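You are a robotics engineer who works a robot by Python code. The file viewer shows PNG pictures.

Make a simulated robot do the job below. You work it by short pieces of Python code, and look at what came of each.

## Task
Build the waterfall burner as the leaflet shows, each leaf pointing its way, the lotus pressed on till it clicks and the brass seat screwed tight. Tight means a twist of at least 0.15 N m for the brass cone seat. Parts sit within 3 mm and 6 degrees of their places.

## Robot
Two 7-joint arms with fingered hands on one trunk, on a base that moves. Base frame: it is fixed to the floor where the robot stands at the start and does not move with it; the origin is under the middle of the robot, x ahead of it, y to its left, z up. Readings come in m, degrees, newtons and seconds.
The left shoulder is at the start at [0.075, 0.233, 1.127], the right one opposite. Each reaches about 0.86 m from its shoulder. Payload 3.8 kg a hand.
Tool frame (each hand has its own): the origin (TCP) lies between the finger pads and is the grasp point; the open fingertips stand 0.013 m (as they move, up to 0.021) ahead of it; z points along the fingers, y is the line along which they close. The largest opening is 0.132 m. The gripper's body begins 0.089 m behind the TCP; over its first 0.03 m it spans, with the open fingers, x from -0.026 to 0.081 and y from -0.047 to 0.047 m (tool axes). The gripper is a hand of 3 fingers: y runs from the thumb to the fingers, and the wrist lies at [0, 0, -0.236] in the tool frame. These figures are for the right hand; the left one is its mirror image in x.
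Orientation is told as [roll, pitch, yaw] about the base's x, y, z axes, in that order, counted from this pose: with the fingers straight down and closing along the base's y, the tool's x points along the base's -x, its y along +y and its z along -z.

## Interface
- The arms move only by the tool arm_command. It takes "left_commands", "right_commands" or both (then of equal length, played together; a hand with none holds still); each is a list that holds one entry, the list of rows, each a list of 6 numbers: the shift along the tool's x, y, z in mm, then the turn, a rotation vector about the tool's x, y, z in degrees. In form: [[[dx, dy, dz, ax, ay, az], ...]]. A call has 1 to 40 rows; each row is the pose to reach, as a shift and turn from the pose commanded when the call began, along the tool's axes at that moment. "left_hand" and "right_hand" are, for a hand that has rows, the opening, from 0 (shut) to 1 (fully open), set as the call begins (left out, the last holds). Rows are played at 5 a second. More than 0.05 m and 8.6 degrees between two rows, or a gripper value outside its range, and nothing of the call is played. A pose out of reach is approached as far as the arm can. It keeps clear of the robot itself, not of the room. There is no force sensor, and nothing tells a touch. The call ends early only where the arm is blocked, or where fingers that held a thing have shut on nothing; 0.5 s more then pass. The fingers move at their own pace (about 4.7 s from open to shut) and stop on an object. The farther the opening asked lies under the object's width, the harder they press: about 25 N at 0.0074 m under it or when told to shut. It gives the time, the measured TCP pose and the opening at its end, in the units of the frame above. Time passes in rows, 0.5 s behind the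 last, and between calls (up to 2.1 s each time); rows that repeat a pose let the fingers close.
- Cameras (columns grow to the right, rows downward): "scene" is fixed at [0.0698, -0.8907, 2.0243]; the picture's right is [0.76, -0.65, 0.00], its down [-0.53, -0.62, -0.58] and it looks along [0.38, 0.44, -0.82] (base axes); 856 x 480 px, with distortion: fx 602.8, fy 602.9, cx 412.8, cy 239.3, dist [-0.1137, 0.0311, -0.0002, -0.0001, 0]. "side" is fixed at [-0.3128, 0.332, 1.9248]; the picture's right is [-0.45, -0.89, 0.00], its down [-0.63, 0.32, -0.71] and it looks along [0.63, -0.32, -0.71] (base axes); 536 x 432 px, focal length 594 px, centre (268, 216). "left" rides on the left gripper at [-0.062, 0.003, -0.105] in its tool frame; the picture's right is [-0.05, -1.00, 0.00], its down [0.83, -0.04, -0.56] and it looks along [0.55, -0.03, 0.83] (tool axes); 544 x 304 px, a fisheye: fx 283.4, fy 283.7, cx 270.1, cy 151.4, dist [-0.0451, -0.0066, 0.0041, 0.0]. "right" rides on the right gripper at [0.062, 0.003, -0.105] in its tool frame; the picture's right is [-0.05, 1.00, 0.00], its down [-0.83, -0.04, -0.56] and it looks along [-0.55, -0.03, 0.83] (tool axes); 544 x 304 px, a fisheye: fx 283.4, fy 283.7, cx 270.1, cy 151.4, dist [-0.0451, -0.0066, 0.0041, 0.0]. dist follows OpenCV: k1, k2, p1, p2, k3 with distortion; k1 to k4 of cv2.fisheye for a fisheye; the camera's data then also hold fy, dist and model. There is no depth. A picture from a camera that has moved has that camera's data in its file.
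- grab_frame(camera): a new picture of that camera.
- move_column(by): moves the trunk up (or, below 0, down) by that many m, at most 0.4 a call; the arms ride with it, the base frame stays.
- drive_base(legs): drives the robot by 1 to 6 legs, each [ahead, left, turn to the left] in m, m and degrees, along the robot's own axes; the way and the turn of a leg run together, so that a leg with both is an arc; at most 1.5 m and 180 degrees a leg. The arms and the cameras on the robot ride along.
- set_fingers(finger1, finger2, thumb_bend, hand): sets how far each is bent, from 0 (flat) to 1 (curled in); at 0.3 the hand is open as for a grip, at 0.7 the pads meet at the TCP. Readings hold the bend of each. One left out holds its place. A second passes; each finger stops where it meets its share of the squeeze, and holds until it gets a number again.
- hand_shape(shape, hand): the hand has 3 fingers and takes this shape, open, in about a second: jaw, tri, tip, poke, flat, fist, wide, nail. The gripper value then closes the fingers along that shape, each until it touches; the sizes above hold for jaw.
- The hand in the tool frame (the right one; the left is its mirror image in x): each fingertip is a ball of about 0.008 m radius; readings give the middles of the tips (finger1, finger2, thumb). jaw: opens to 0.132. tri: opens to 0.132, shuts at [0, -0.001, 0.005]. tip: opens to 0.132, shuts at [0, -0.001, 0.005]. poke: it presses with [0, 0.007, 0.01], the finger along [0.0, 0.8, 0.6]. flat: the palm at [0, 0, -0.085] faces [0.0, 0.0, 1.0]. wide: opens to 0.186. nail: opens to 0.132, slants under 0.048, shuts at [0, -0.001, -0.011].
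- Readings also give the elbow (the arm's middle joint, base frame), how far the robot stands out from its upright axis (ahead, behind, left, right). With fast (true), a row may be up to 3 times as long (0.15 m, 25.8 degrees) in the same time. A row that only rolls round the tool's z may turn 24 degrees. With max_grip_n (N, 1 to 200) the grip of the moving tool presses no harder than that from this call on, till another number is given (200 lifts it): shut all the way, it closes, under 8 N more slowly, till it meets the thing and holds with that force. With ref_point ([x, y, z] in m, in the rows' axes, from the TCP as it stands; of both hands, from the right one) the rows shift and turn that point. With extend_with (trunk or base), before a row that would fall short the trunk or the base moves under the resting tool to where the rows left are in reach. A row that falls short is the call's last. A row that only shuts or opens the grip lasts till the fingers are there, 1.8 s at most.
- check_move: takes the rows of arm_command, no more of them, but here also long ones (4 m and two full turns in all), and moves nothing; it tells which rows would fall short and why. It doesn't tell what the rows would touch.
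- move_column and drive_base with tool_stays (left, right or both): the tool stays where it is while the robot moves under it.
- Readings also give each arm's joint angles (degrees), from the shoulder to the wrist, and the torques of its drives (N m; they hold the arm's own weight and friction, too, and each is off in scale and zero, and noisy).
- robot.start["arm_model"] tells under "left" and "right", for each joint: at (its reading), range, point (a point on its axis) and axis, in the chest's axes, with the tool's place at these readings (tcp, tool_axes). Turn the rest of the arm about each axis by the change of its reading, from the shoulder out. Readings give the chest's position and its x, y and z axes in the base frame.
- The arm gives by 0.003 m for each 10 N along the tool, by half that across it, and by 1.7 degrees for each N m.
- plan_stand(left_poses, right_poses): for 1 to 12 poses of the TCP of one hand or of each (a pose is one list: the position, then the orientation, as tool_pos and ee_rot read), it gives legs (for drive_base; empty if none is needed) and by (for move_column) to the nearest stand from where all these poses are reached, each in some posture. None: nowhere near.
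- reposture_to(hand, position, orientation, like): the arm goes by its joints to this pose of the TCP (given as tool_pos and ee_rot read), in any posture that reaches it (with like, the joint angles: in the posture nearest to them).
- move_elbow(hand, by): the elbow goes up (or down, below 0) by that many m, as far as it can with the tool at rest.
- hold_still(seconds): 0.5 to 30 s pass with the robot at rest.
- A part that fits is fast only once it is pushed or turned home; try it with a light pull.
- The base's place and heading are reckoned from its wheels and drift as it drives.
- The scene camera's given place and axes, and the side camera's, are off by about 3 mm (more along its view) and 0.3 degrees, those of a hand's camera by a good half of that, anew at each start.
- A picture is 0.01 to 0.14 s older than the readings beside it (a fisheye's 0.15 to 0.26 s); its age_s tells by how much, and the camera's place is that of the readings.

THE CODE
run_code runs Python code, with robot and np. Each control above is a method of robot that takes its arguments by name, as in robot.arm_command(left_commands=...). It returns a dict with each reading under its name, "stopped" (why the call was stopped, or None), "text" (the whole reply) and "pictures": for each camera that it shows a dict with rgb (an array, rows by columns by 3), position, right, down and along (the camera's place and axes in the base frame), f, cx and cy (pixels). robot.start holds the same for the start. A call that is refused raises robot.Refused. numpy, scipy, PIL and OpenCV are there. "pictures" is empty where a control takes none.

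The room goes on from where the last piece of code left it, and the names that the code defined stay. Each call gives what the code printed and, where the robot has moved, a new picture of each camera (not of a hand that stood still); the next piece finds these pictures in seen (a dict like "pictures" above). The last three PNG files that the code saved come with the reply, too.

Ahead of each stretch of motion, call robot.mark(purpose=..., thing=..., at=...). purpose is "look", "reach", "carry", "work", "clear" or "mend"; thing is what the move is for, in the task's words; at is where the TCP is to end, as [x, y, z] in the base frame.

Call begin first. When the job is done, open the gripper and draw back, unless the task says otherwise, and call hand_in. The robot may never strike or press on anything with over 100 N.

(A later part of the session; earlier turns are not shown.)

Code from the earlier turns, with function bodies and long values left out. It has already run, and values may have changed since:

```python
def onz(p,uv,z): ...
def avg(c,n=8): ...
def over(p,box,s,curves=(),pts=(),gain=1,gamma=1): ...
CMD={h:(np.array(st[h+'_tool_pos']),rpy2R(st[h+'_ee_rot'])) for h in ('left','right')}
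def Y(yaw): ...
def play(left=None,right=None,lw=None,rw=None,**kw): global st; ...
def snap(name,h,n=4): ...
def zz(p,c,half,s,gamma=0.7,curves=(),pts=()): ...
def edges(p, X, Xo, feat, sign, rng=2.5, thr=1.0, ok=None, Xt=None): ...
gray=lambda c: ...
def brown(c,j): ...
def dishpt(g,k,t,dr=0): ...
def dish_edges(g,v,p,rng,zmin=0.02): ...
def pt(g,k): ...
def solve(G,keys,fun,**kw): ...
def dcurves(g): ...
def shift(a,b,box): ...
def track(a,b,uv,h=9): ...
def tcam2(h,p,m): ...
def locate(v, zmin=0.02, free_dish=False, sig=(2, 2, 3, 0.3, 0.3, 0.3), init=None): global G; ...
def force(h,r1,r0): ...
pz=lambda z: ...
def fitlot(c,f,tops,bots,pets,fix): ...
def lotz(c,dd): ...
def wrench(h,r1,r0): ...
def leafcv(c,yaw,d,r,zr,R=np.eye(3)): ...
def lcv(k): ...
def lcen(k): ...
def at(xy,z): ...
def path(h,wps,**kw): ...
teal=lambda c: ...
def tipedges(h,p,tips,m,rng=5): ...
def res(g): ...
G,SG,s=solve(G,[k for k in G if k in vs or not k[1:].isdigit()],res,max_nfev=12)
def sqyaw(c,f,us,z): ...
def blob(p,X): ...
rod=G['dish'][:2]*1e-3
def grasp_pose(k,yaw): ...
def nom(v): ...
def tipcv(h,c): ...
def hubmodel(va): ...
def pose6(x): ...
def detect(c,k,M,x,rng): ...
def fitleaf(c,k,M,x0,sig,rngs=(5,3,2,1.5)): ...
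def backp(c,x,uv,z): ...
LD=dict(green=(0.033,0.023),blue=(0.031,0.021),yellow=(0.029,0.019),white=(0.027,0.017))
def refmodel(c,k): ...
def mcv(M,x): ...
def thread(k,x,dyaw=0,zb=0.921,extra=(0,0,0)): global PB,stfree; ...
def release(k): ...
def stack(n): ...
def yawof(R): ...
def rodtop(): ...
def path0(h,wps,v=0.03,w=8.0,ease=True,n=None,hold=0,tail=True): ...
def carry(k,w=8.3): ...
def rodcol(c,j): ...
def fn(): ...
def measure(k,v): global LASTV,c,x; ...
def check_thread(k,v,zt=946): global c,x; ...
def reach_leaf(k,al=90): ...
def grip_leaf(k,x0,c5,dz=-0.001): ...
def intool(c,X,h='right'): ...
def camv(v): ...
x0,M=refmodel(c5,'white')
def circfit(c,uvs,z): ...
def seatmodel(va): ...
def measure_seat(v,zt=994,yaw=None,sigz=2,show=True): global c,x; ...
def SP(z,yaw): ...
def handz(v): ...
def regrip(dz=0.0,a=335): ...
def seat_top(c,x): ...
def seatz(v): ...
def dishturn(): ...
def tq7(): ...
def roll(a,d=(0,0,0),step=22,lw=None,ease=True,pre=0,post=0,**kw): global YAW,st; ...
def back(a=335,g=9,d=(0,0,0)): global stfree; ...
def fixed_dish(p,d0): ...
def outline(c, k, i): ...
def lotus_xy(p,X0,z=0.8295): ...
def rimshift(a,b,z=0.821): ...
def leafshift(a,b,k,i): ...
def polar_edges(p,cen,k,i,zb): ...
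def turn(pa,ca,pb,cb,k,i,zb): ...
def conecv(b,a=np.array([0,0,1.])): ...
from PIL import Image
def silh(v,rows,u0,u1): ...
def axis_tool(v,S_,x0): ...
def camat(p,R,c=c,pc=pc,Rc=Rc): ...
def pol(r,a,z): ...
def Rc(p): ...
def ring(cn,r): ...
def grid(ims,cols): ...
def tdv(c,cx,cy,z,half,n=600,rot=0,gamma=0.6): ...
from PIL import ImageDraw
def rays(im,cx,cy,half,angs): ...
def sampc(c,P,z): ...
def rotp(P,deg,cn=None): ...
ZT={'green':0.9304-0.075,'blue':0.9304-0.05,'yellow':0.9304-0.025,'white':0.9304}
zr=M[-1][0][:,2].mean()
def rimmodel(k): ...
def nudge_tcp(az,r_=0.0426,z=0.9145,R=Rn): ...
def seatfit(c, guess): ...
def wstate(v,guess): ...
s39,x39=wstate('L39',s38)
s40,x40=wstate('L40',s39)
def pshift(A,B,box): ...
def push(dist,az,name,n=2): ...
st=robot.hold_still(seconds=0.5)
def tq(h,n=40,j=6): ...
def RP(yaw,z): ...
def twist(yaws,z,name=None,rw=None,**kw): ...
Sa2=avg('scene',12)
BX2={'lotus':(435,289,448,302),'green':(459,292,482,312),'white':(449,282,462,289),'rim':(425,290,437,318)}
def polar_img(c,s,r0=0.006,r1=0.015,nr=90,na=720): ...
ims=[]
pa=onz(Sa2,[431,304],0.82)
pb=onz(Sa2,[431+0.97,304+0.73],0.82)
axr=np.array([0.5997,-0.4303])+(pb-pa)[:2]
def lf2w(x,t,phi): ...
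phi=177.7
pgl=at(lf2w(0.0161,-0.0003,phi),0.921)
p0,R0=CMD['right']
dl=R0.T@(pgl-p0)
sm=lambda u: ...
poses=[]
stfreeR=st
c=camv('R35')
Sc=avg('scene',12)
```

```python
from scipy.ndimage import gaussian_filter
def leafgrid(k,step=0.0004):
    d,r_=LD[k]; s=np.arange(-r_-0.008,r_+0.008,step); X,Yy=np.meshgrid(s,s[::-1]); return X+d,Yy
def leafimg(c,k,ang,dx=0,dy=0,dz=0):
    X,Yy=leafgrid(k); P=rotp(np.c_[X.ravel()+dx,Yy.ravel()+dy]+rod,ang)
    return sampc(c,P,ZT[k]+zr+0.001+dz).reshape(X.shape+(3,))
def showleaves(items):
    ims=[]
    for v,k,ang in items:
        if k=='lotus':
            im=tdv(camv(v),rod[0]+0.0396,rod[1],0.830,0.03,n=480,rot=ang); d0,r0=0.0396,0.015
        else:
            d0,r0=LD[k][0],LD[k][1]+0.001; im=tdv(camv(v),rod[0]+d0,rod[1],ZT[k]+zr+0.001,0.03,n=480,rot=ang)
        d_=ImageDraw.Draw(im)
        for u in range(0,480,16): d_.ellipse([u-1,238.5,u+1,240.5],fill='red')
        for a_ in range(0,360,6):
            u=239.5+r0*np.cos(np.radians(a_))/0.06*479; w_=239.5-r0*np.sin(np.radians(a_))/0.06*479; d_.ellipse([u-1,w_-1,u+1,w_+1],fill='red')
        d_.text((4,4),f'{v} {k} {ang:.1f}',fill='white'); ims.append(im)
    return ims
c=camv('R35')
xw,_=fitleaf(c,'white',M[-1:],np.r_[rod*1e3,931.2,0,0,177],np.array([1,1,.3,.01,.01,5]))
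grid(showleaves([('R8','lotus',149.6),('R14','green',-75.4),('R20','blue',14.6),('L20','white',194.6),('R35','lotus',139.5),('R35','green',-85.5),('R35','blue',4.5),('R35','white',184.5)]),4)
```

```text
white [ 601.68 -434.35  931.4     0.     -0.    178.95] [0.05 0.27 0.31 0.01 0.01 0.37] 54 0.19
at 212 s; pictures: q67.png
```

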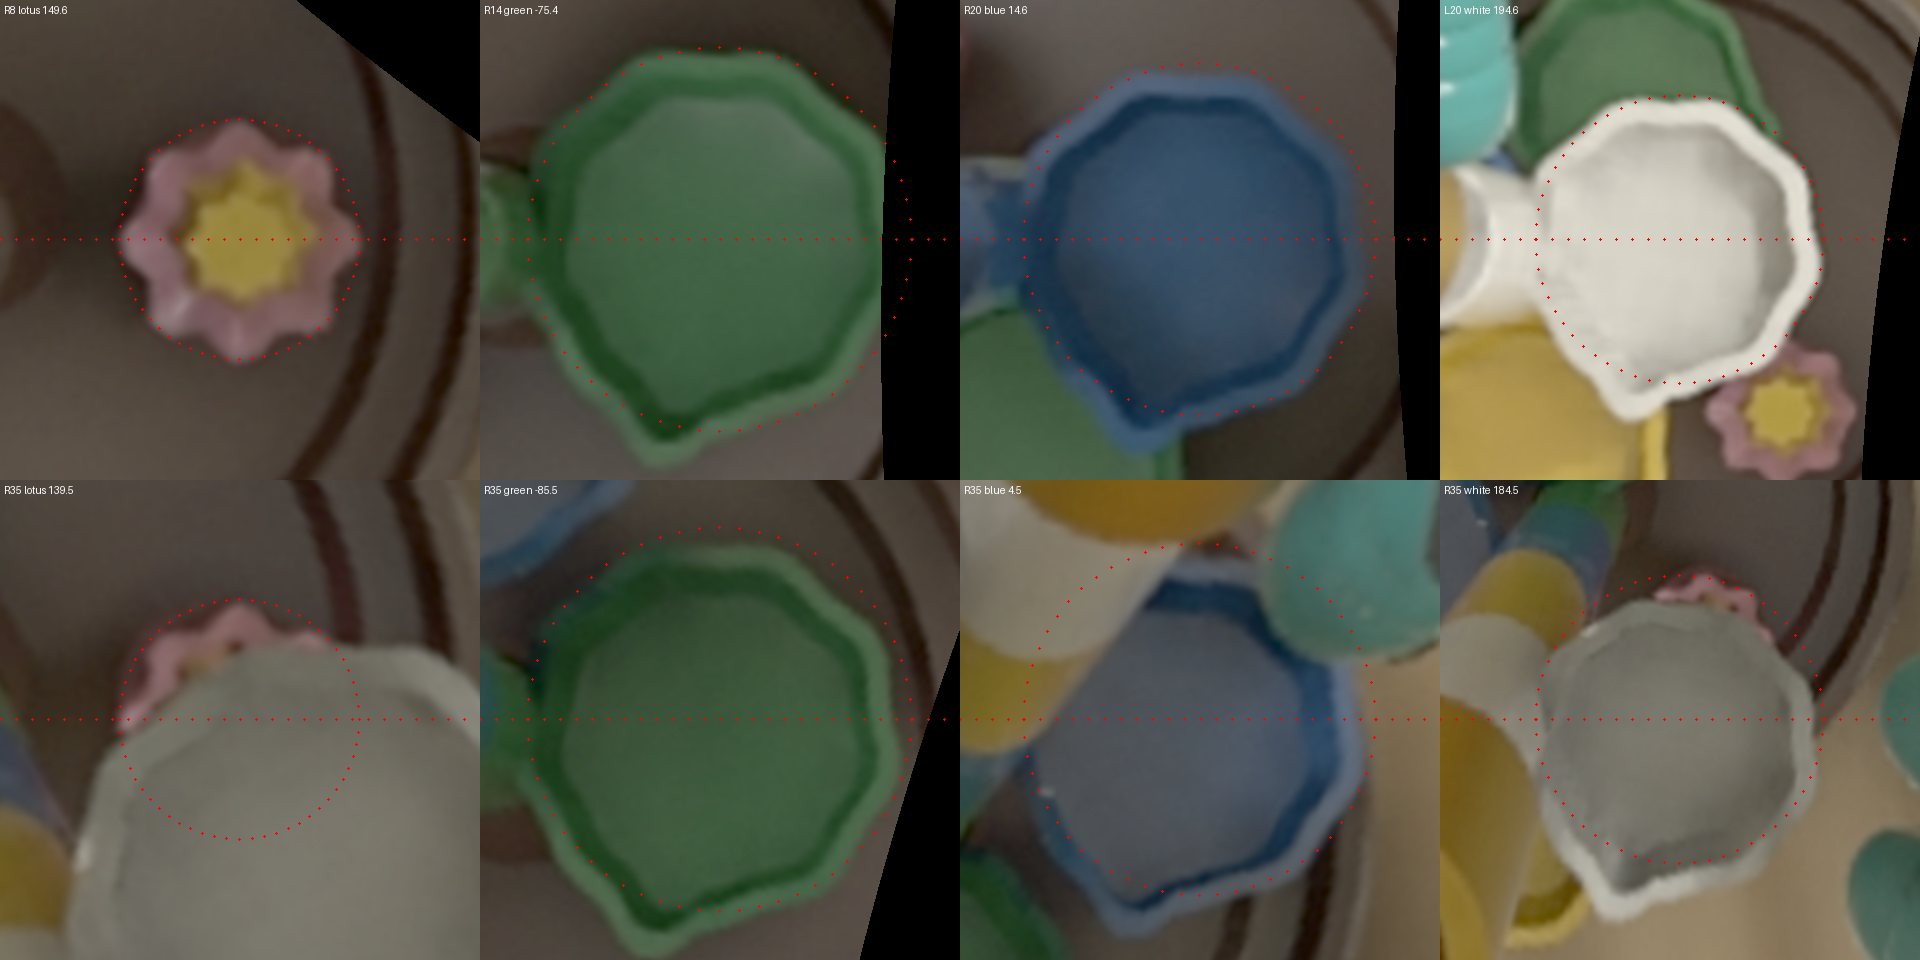

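```python
p0,R0=CMD['right']
axr=(p0+R0@np.array([-0.0005,-0.0170,0]))[:2]; NEST=np.array([-0.0008,-0.0161,0]); y0=yawof(R0); print(axr,y0)
Sa3=avg('scene',12); BX3={'lotus':(436,298,450,303),'green':(460,293,483,313),'rim':(427,305,445,324)}
def lturn(yaws,name,rw=None,z=0.9193,a0=180,**kw):
    poses=[RP(y_,z) for y_ in yaws]
    robot.mark(purpose='mend',thing='white leaf',at=[float(v) for v in poses[-1][0]])
    play(right=poses,rw=rw,**kw); print('force',force('right',st,stfreeR),'twist',round(st['right_joint torques'][6]+0.012,3))
    Sc=avg('scene',12); print({k:pshift(Sa3,Sc,bx).tolist() for k,bx in BX3.items()})
    snap(name,'right'); locate(name,zmin=0.2,sig=(5,5,3,.01,.01,.4),init=G['R35']); c=camv(name)
    print('axis in tool',intool(c,at(rod,0.915),'right')*1e3)
    xw,_=fitleaf(c,'white',M[-1:],np.r_[rod*1e3,931.2,0,0,a0],np.array([1,1,.3,.01,.01,5]))
    return xw
xw=lturn([y0]*4,'R36',rw=0.0,max_grip_n=20)
over(camv('R36'),(120,0,420,230),3,gamma=0.6).save(fn())
```

```text
[ 0.60099291 -0.43357542] 83.69999999999999
right pos [0.5847, -0.4318, 0.92] rot [0.2, 0.0, 83.9] err mm [-0.2  0.8  0.7] w 0.0466 bend [0.56, 0.57, 0.55]
   tips [[0.0118, 0.0307, 0.0042], [-0.012, 0.0292, 0.0065], [0.0, -0.0339, 0.0035]] q [99.6, 73.0, -65.7, 127.7, -82.8, 90.0, 98.1] tq [11.87, 4.19, 5.75, -0.5, -0.2, 0.03, 0.0]
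   t 213.0 stopped None chest [0.1867, -0.3486, 1.1124]
["right joints allow a turn about the tool's z of: [70.0, -270.0]"]
force [-0.8  0.1  1.1] twist 0.012
{'lotus': [0.03, 0.01], 'green': [0.02, -0.13], 'rim': [0.02, 0.01]}
R36 off [-1.3  1.1 -0.6] [-0.03  0.21  0.25]
R36 dev [ 1.55 -0.01 -1.19 -0.   -0.   -0.1 ] sd [0.05 0.14 0.2  0.01 0.01 0.42] n 105 med 0.1
axis in tool [ -0.74243849 -16.22764972   4.00909581]
white [ 601.58 -434.32  931.14    0.      0.    178.22] [0.05 0.26 0.27 0.01 0.01 0.39] 46 0.16
at 213 s; pictures: scene, right, side, q68.png
```

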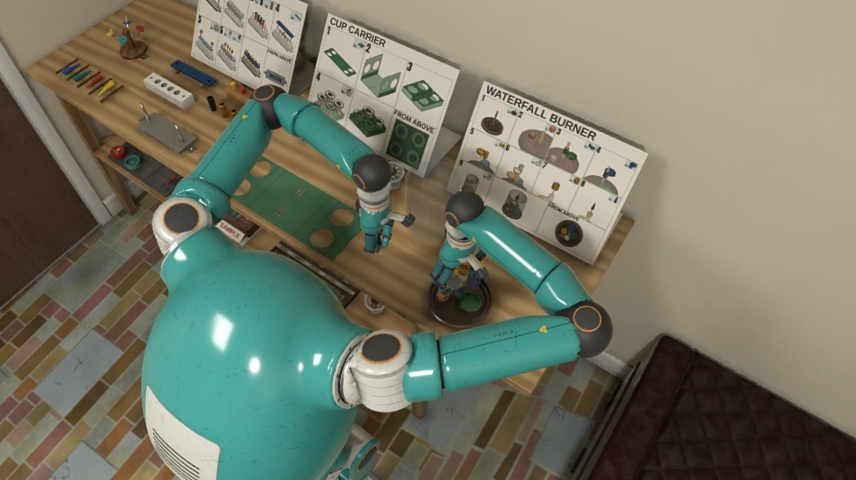

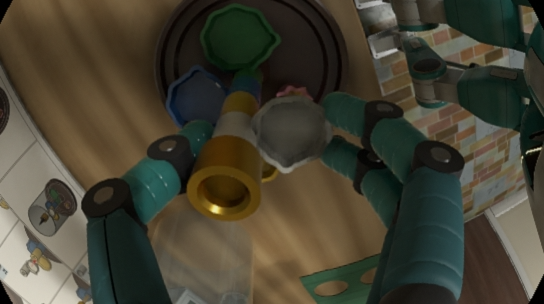

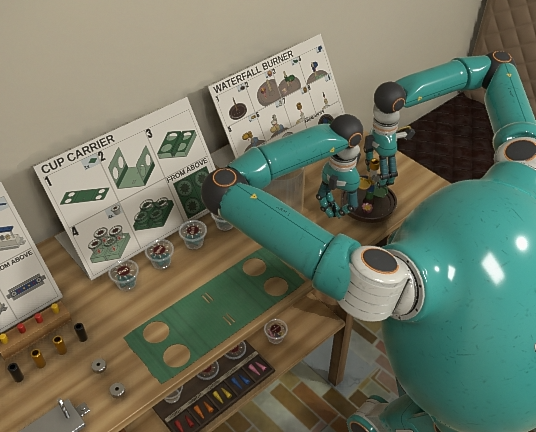

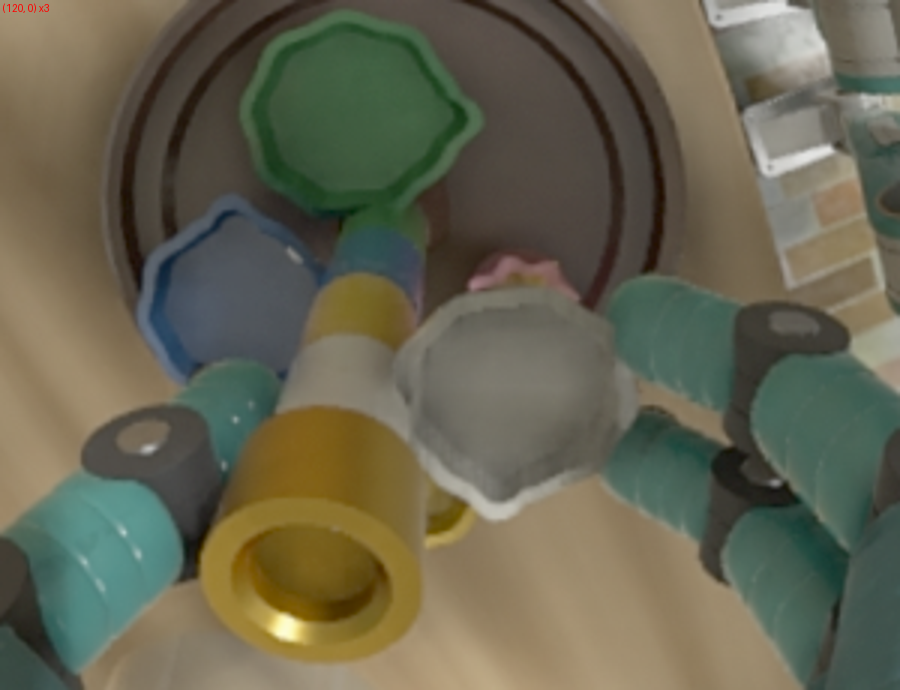

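```python
xw=lturn([y0+1.5,y0+3.3,y0+5,y0+5,y0+5],'R37',a0=182)
grid(showleaves([('R37','lotus',139.5),('R37','green',-85.5),('R37','blue',4.5),('R37','white',184.5)]),4)
```

```text
right pos [0.585, -0.4333, 0.9182] rot [-0.2, 0.0, 88.3] err mm [ 0.1  0.7 -1.1] w 0.0435 bend [0.57, 0.58, 0.57]
   tips [[0.0127, 0.0299, 0.005], [-0.0113, 0.0283, 0.0045], [-0.0003, -0.0307, 0.0039]] q [99.3, 73.2, -65.5, 127.9, -83.2, 90.0, 93.7] tq [11.68, 5.05, 6.79, -0.61, 0.33, 0.27, -0.15]
   t 214.1 stopped None chest [0.1871, -0.3485, 1.1124]
["right joints allow a turn about the tool's z of: [80.0, -260.0]"]
force [ 1.2  1.2 -3.4] twist -0.138
{'lotus': [0.15, 0.23], 'green': [0.21, -0.28], 'rim': [0.08, 0.21]}
R37 off [ 0.3 -0.7 -0.8] [-0.12 -0.08 -0.41]
R37 dev [ 2.47  0.28 -1.86  0.    0.   -0.04] sd [0.05 0.14 0.23 0.01 0.01 0.4 ] n 88 med 0.1
axis in tool [ -0.39912499 -15.30375276   3.34025911]
white [ 602.01 -434.5   931.11    0.     -0.    182.65] [0.06 0.26 0.28 0.01 0.01 0.42] 44 0.21
at 214 s; pictures: scene, right, side, q69.png
```

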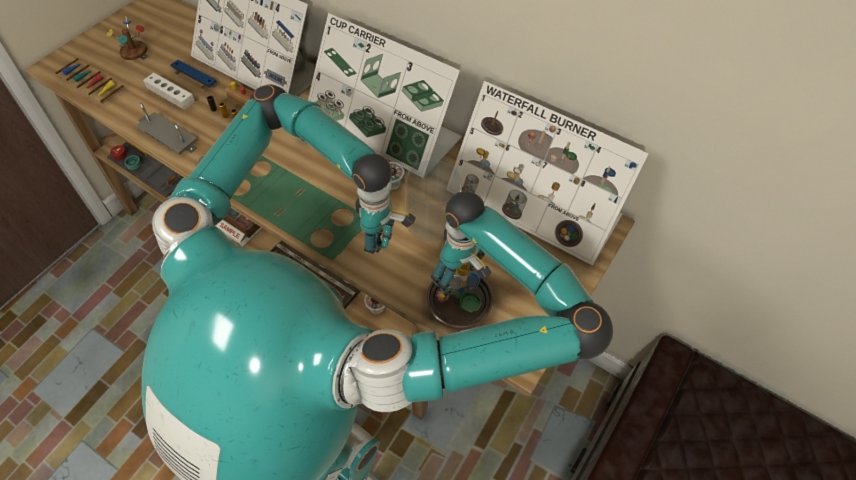

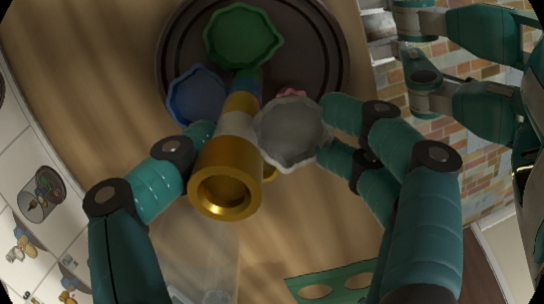

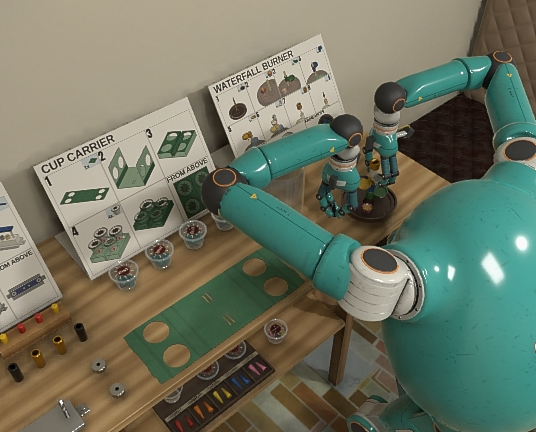

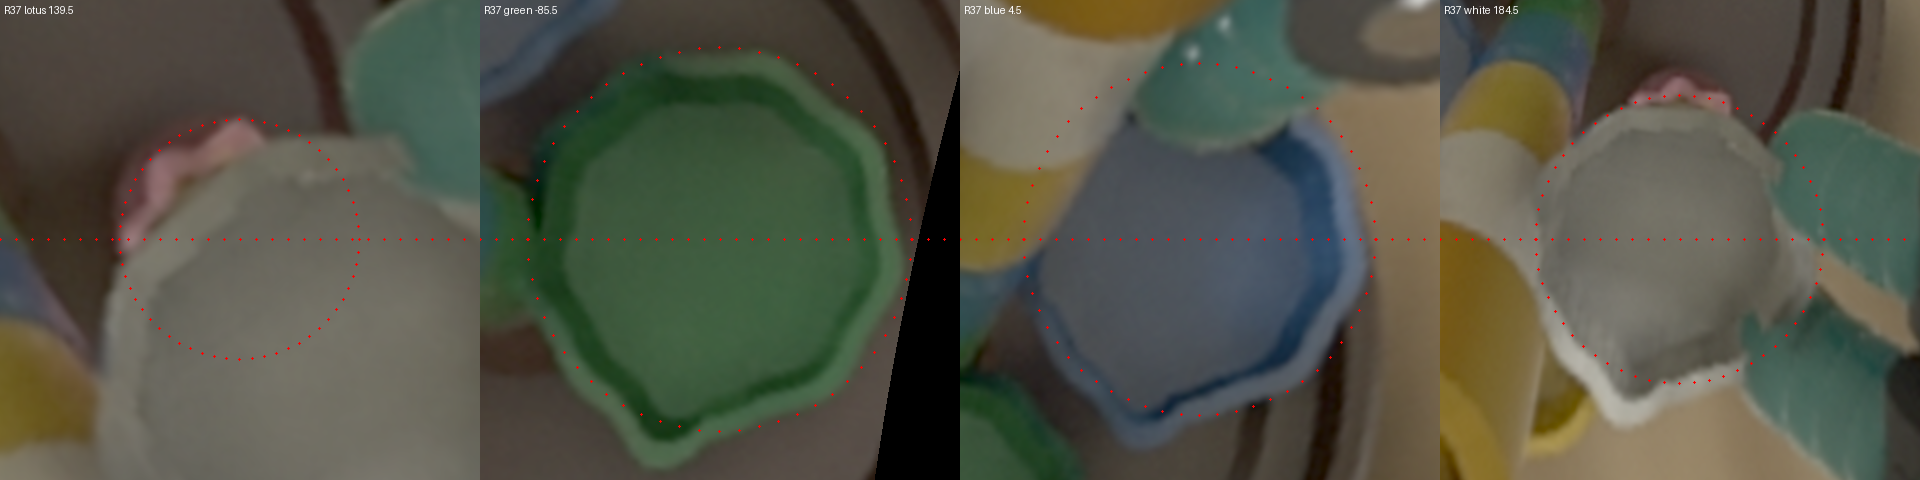

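```python
xw=lturn([y0+6.2,y0+7.3,y0+7.3],'R38',a0=184.5)
grid(showleaves([('R38','lotus',139.8),('R38','green',-85.2),('R38','blue',4.8),('R38','white',184.8)]),4)
```

```text
right pos [0.5847, -0.4353, 0.9189] rot [-0.1, -0.4, 90.6] err mm [-0.2 -0.6 -0.4] w 0.0435 bend [0.57, 0.58, 0.57]
   tips [[0.0127, 0.0299, 0.005], [-0.0113, 0.0283, 0.0045], [-0.0003, -0.0307, 0.0039]] q [98.9, 73.6, -65.1, 128.0, -83.1, 89.7, 91.1] tq [11.06, 4.43, 5.62, -0.21, 0.51, 0.37, -0.2]
   t 214.8 stopped None chest [0.1871, -0.3485, 1.1125]
["right joints allow a turn about the tool's z of: [80.0, -260.0]"]
force [ 2.   1.6 -0.3] twist -0.188
{'lotus': [0.17, 0.28], 'green': [0.34, -0.35], 'rim': [0.09, 0.23]}
R38 off [ 0.5 -0.5 -0.8] [ 0.23 -0.07 -0.45]
R38 dev [ 2.55  0.28 -2.16 -0.   -0.    0.19] sd [0.05 0.14 0.22 0.01 0.01 0.46] n 91 med 0.1
axis in tool [ -0.37254933 -15.19961754   3.04243758]
white [ 602.14 -434.63  931.18   -0.     -0.    185.21] [0.07 0.26 0.27 0.01 0.01 0.4 ] 43 0.15
at 215 s; pictures: scene, side, q70.png
```

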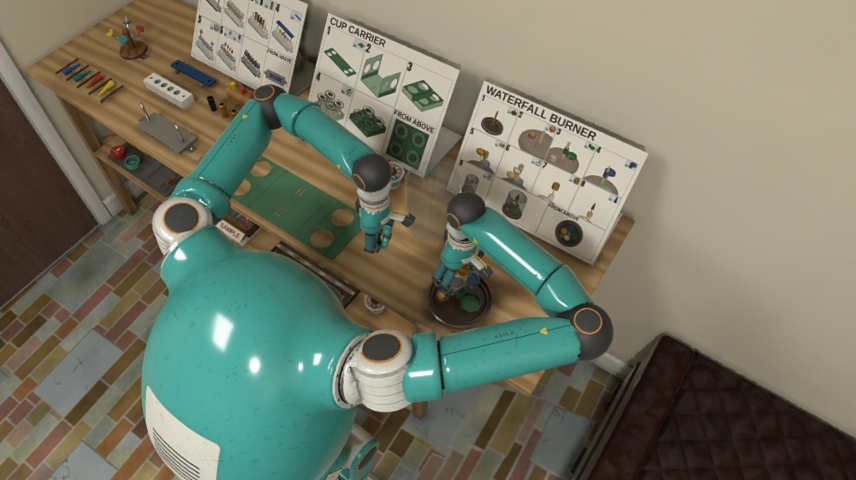

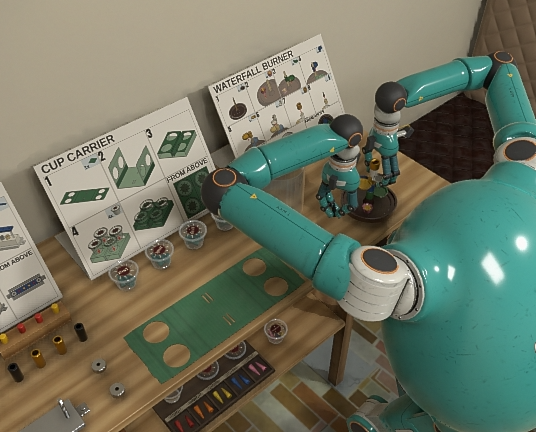

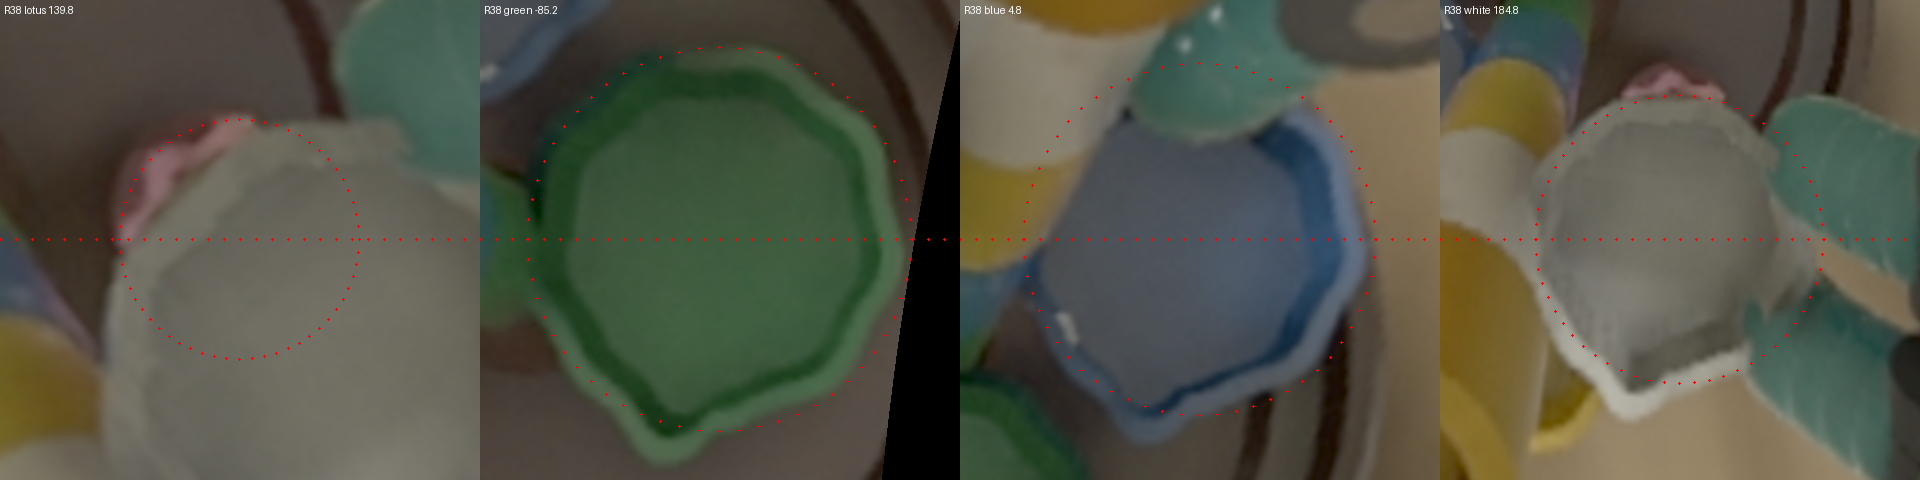

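```python
p0,R0=CMD['right']; ya=yawof(R0)
axr=np.array([0.6008,-0.4339]); NEST=np.array([0.0,0.0022,0])
pg=RP(66,0.949)
robot.mark(purpose='reach',thing='brass seat',at=[float(v) for v in pg[0]])
play(right=[(p0,R0),(p0+[0,0,0.001],R0),(p0+[0,0,0.005],R0),(p0+[0.001,0,0.013],Y(ya-3))],rw=0.062)
play(right=path('right',[(at((p0[:2]+pg[0][:2])/2,0.944),Y(78)),pg],v=0.008,tail=2),rw=0.032); stfreeR=st
snap('R39','right'); locate('R39',zmin=0.2,sig=(5,5,3,.01,.01,.4),init=G['R35']); c=camv('R39')
print('seat in tool',intool(c,at(rod,0.953),'right')*1e3)
grid([over(c,(150,0,400,200),4,[ring(at(rod,0.953),0.013)],gamma=0.6)]+showleaves([('R39','white',184.9)]),2)
```

```text
right pos [0.5859, -0.4341, 0.9344] rot [0.1, -0.2, 88.0] err mm [-0.   0.6  2.1] w 0.0616 bend [0.51, 0.51, 0.51]
   tips [[0.0117, 0.0393, 0.0051], [-0.0119, 0.0387, 0.0052], [0.0002, -0.0396, 0.0038]] q [100.4, 73.9, -64.2, 127.3, -80.9, 91.0, 93.1] tq [12.08, 4.57, 6.39, -1.35, 0.09, 0.06, -0.08]
   t 216.9 stopped None chest [0.1869, -0.3486, 1.1124]
["right joints allow a turn about the tool's z of: [80.0, -260.0]"]
right pos [0.6025, -0.4341, 0.9492] rot [0.2, 0.2, 65.9] err mm [-0.3  0.7  0.2] w 0.0322 bend [0.6, 0.6, 0.6]
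   tips [[0.0122, 0.0241, 0.0054], [-0.0119, 0.0234, 0.0049], [0.0, -0.0244, 0.004]] q [102.4, 73.7, -64.0, 123.4, -79.1, 92.8, 112.3] tq [12.11, 3.97, 6.11, -1.24, 0.0, -0.03, 0.0]
   t 219.2 stopped None chest [0.1869, -0.3486, 1.1124]
["right joints allow a turn about the tool's z of: [60.0, -280.0]"]
R39 off [-2.   0.8 -0.2] [ 0.01  0.25 -0.09]
R39 dev [ 4.74  0.99 -1.07 -0.   -0.01  0.03] sd [0.07 0.1  0.26 0.01 0.01 0.4 ] n 88 med 0.13
seat in tool [ 1.97181547  4.47243695 -4.16757618]
at 219 s; pictures: scene, right, side, q71.png
```

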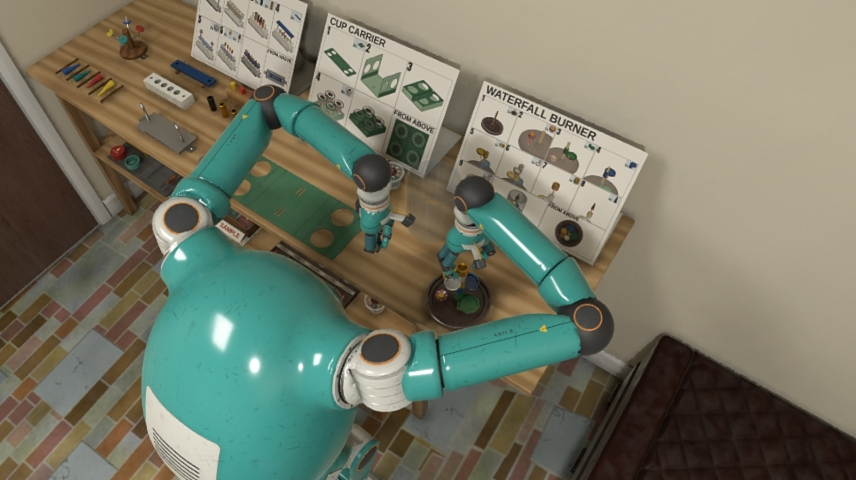

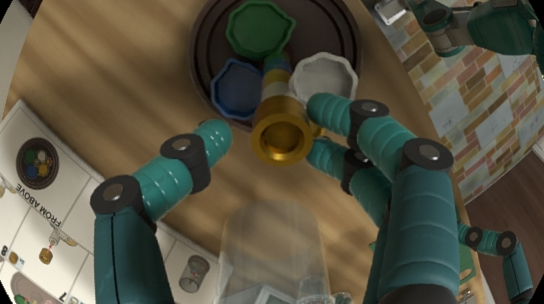

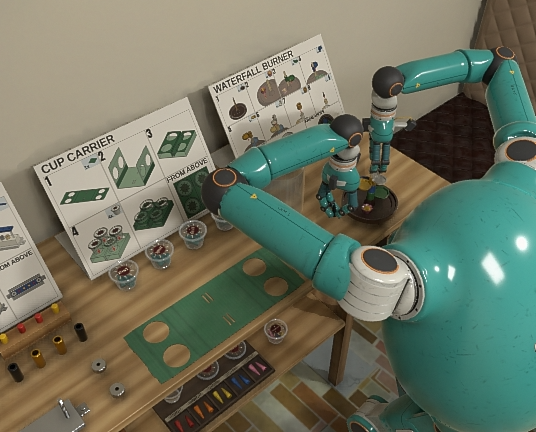

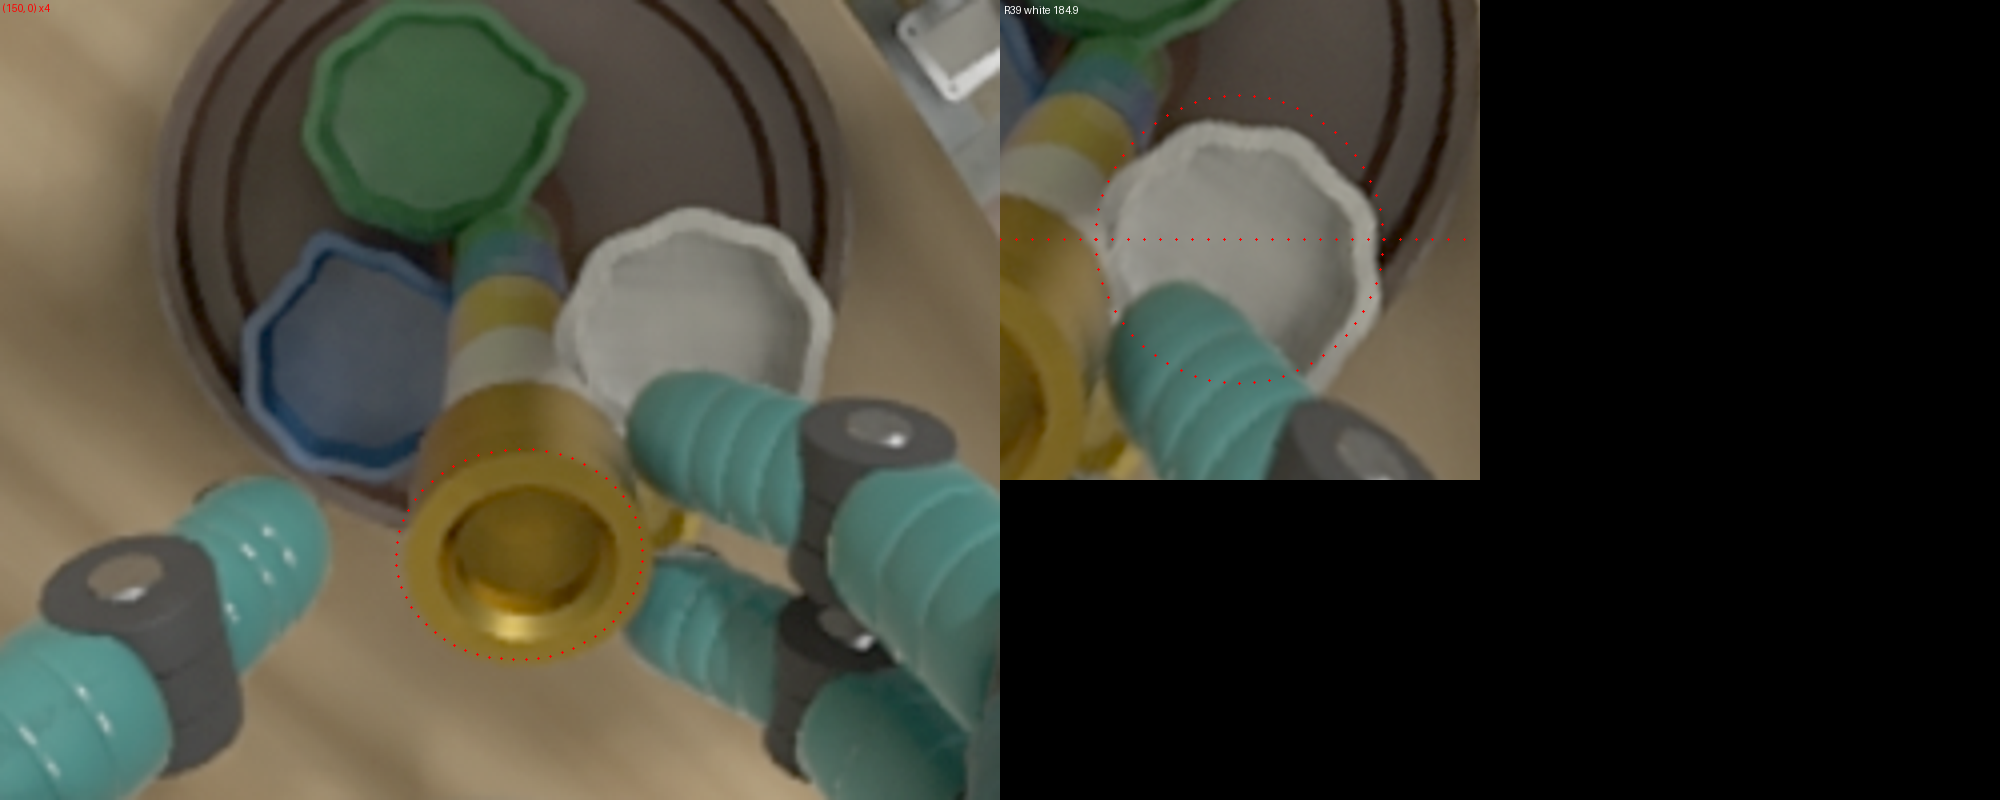

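```python
Sc=avg('scene',12); print({k:pshift(Sa3,Sc,bx).tolist() for k,bx in BX3.items()}); print({k:pshift(Sa2,Sc,bx).tolist() for k,bx in BX2.items()})
grid(showleaves([('R39','green',-85.2),('R39','blue',4.8),('R39','white',184.8),('R35','white',184.8),('R39','green',-91.2),('R39','blue',-1.2),('R39','white',178.8),('R35','green',-85.2)]),4)
grid([over(Sa3,(415,245,505,335),8,gamma=0.7),over(Sc,(415,245,505,335),8,gamma=0.7)],2)
```

```text
{'lotus': [-1.42, -0.05], 'green': [-1.73, 1.23], 'rim': [-1.6, 1.05]}
{'lotus': [-0.37, -0.01], 'green': [-1.21, 2.83], 'white': [1.68, -0.27], 'rim': [-0.43, 1.97]}
at 219 s; pictures: q72.png, q73.png
```

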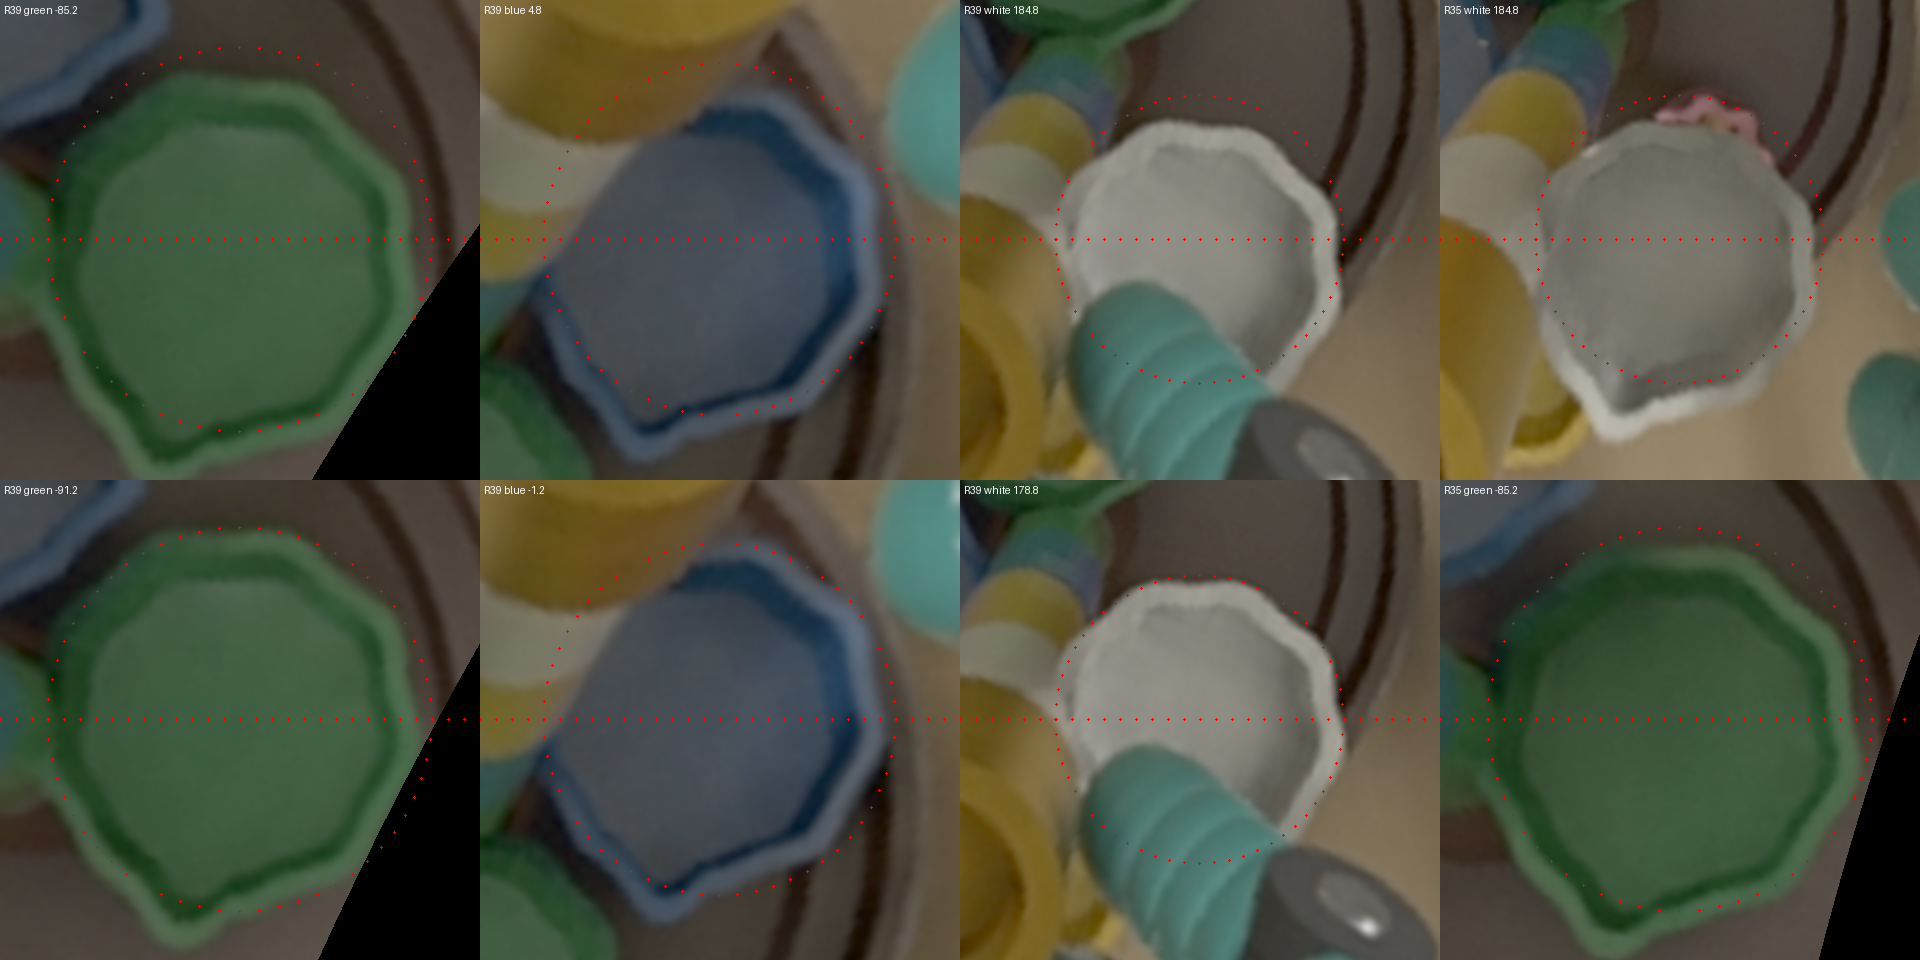

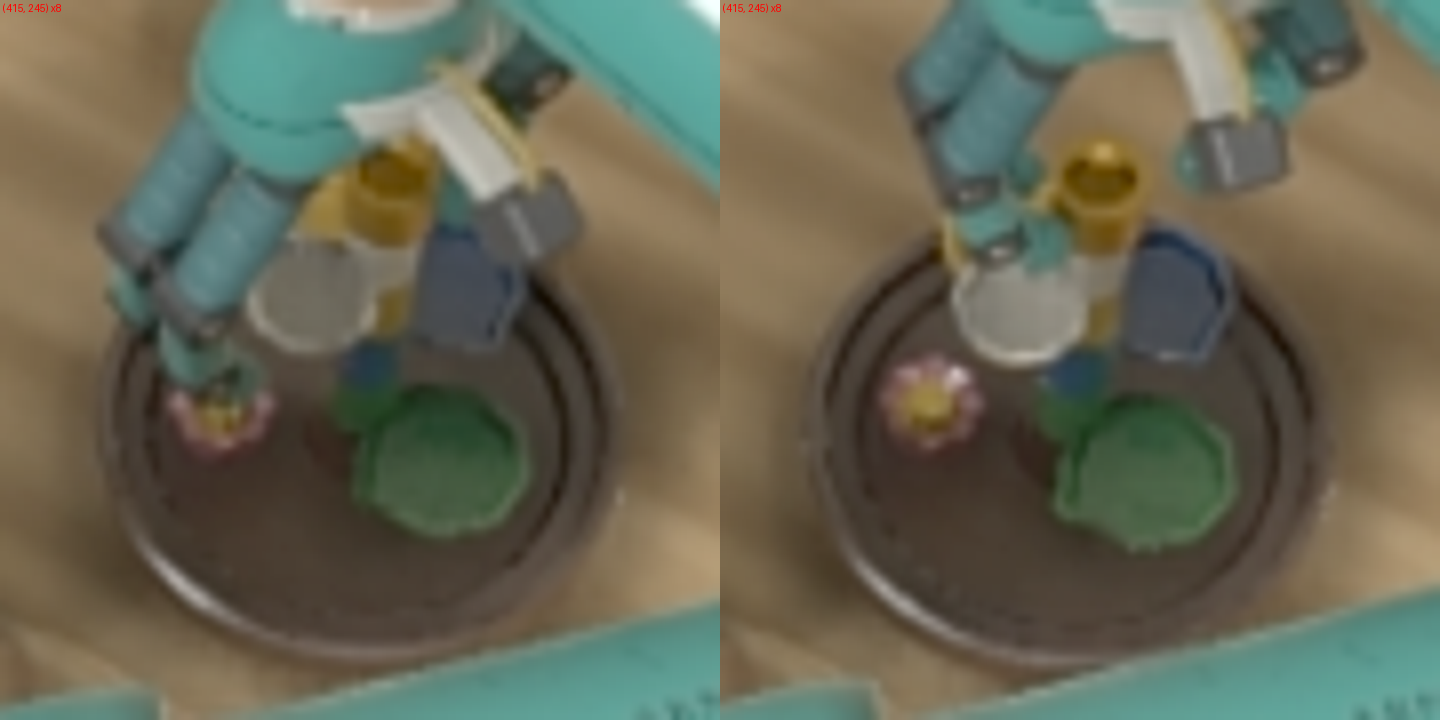

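```python
p0,R0=CMD['right']
axr=(p0+R0@np.array([0.0016,0.0050,0]))[:2]; NEST=np.array([0.0006,0.0022,0]); print(axr)
Sa2=avg('scene',12); BX2={'lotus':(434,289,448,302),'green':(457,295,480,314),'rim':(425,305,443,325)}
twist([66]*4,0.949,rw=0.0,max_grip_n=25)
twist([63,59,56,56],0.9485)
snap('R40','right'); locate('R40',zmin=0.2,sig=(5,5,3,.01,.01,.4),init=G['R39']); c=camv('R40')
print('seat in tool',intool(c,at(rod,0.953),'right')*1e3)
grid([over(c,(170,0,380,200),2,gamma=0.6)]+showleaves([('R40','green',-91.2),('R40','blue',-1.2),('R40','white',178.8)]),4)
```

```text
[ 0.59759129 -0.43422281]
right pos [0.5997, -0.4333, 0.9476] rot [0.2, 0.2, 65.9] err mm [-0.1  1.3 -1.4] w 0.0171 bend [0.64, 0.65, 0.65]
   tips [[0.0125, 0.0183, 0.0049], [-0.0121, 0.0155, 0.0053], [-0.0002, -0.015, 0.003]] q [102.4, 73.7, -64.0, 123.8, -79.0, 92.7, 112.8] tq [11.95, 3.82, 6.16, -1.25, -0.2, 0.1, -0.02]
   t 220.4 stopped None chest [0.1869, -0.3485, 1.1124]
["right joints allow a turn about the tool's z of: [60.0, -280.0]"]
force [-0.8  0.5  0.2] twist -0.008
{'lotus': [-0.0, 0.01], 'green': [0.02, -0.03], 'rim': [0.03, 0.02]}
right pos [0.5996, -0.4336, 0.9474] rot [-0.2, 0.1, 55.9] err mm [-0.2  1.4 -1.1] w 0.0161 bend [0.64, 0.66, 0.66]
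   tips [[0.0125, 0.0183, 0.0049], [-0.0119, 0.0148, 0.0046], [-0.0002, -0.015, 0.003]] q [102.7, 73.6, -64.3, 124.0, -79.2, 92.8, 122.8] tq [12.4, 3.63, 6.17, -1.22, -0.05, 0.06, 0.12]
   t 221.4 stopped None chest [0.1869, -0.3486, 1.1124]
["right joints allow a turn about the tool's z of: [50.0, -290.0]"]
force [-0.2  0.3 -0.3] twist 0.132
{'lotus': [0.01, -0.0], 'green': [-0.12, 0.17], 'rim': [-0.01, -0.01]}
R40 off [-0.5  1.9  0. ] [-0.18  0.04  0.02]
R40 dev [ 4.96  1.64 -1.26 -0.   -0.   -0.05] sd [0.08 0.11 0.27 0.01 0.01 0.4 ] n 82 med 0.13
seat in tool [ 1.52174789  1.44415947 -4.85410729]
at 221 s; pictures: scene, right, side, q74.png
```

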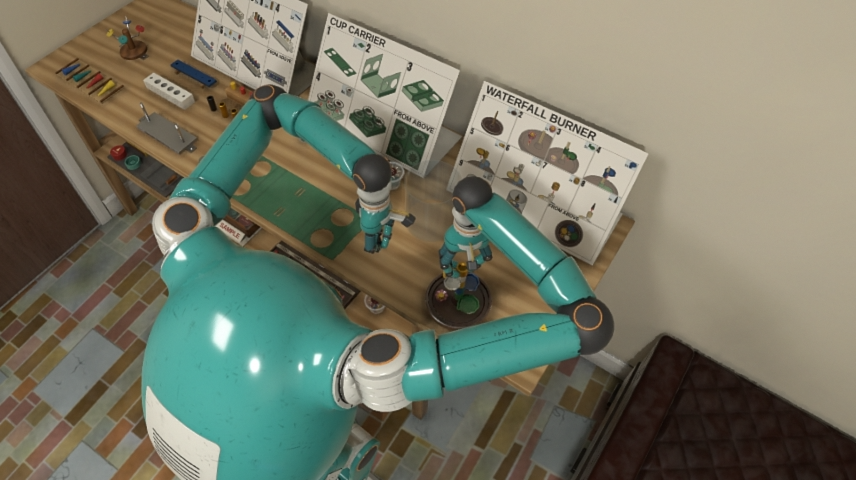

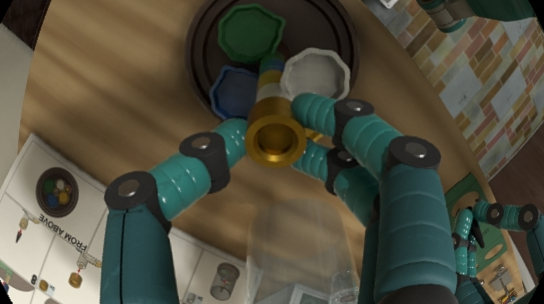

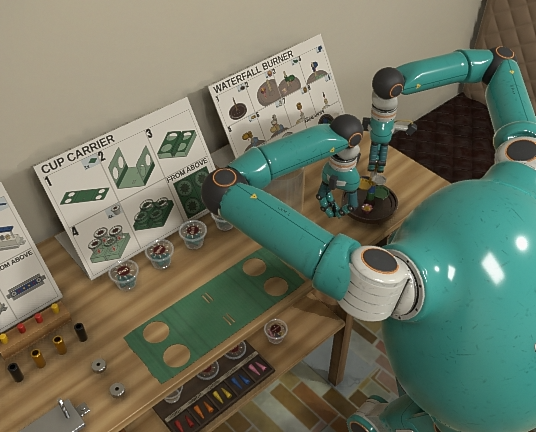

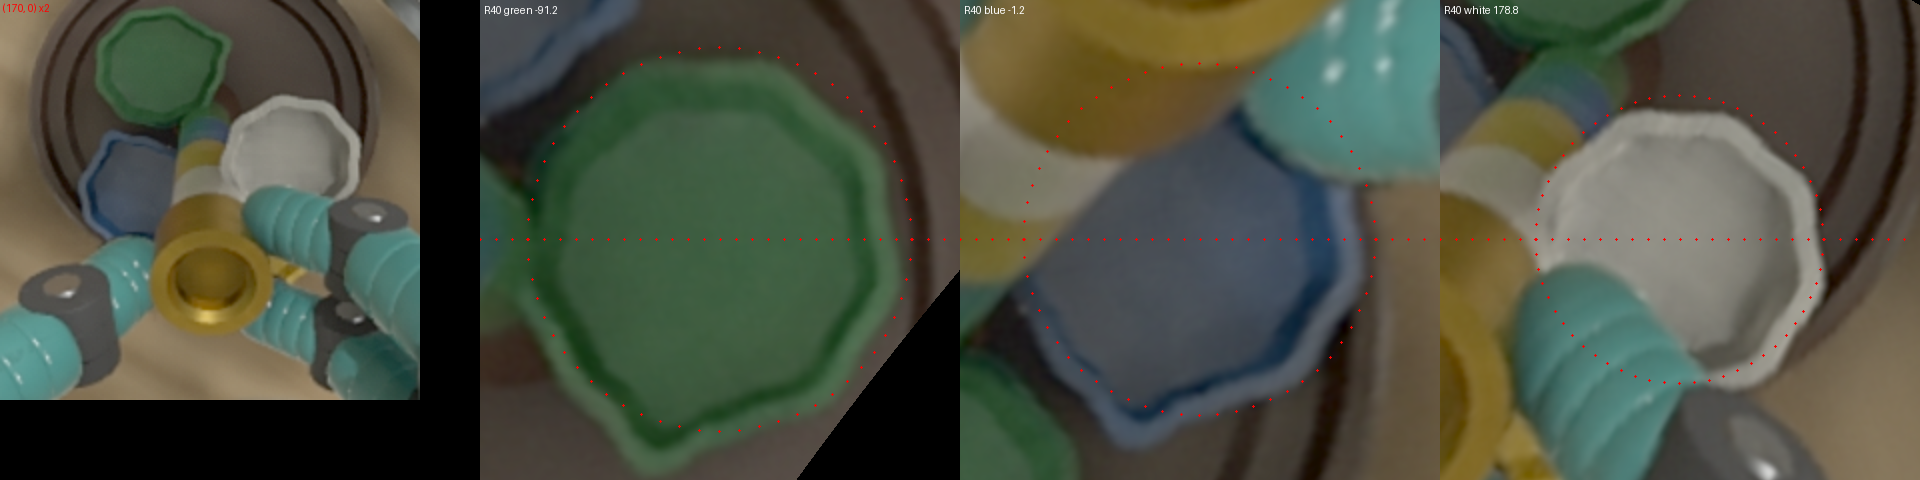

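```python
def step(yaws,name,z=0.9485,ref=178.8):
    twist(yaws,z)
    snap(name,'right'); locate(name,zmin=0.2,sig=(5,5,3,.01,.01,.4),init=G['R39']); c=camv(name)
    print('seat in tool',intool(c,at(rod,0.953),'right')*1e3)
    grid([over(c,(170,0,380,200),2,gamma=0.6)]+showleaves([(name,'green',ref-270),(name,'blue',ref-180),(name,'white',ref)]),4)
step([53,50,50],'R41')
```

```text
right pos [0.6001, -0.4345, 0.9483] rot [0.1, 0.1, 50.6] err mm [ 0.4  0.7 -0.2] w 0.0161 bend [0.64, 0.66, 0.66]
   tips [[0.0125, 0.0183, 0.0049], [-0.0119, 0.0148, 0.0046], [-0.0002, -0.015, 0.003]] q [103.9, 74.2, -65.8, 123.9, -78.7, 91.8, 127.8] tq [12.02, 4.36, 6.17, -1.21, 0.0, -0.15, 0.25]
   t 222.6 stopped None chest [0.1871, -0.3486, 1.1122]
["right joints allow a turn about the tool's z of: [40.0, -300.0]"]
force [-0.  -0.4  0. ] twist 0.262
{'lotus': [0.25, -0.03], 'green': [-0.24, 0.25], 'rim': [0.14, -0.11]}
R41 off [-0.5  1.9 -1.1] [-0.06  0.3   0.59]
R41 dev [ 6.13  1.67 -1.39 -0.   -0.   -0.33] sd [0.08 0.1  0.25 0.01 0.01 0.57] n 88 med 0.11
seat in tool [ 2.23357271  2.21074698 -4.98357491]
at 223 s; pictures: scene, right, side, q75.png
```

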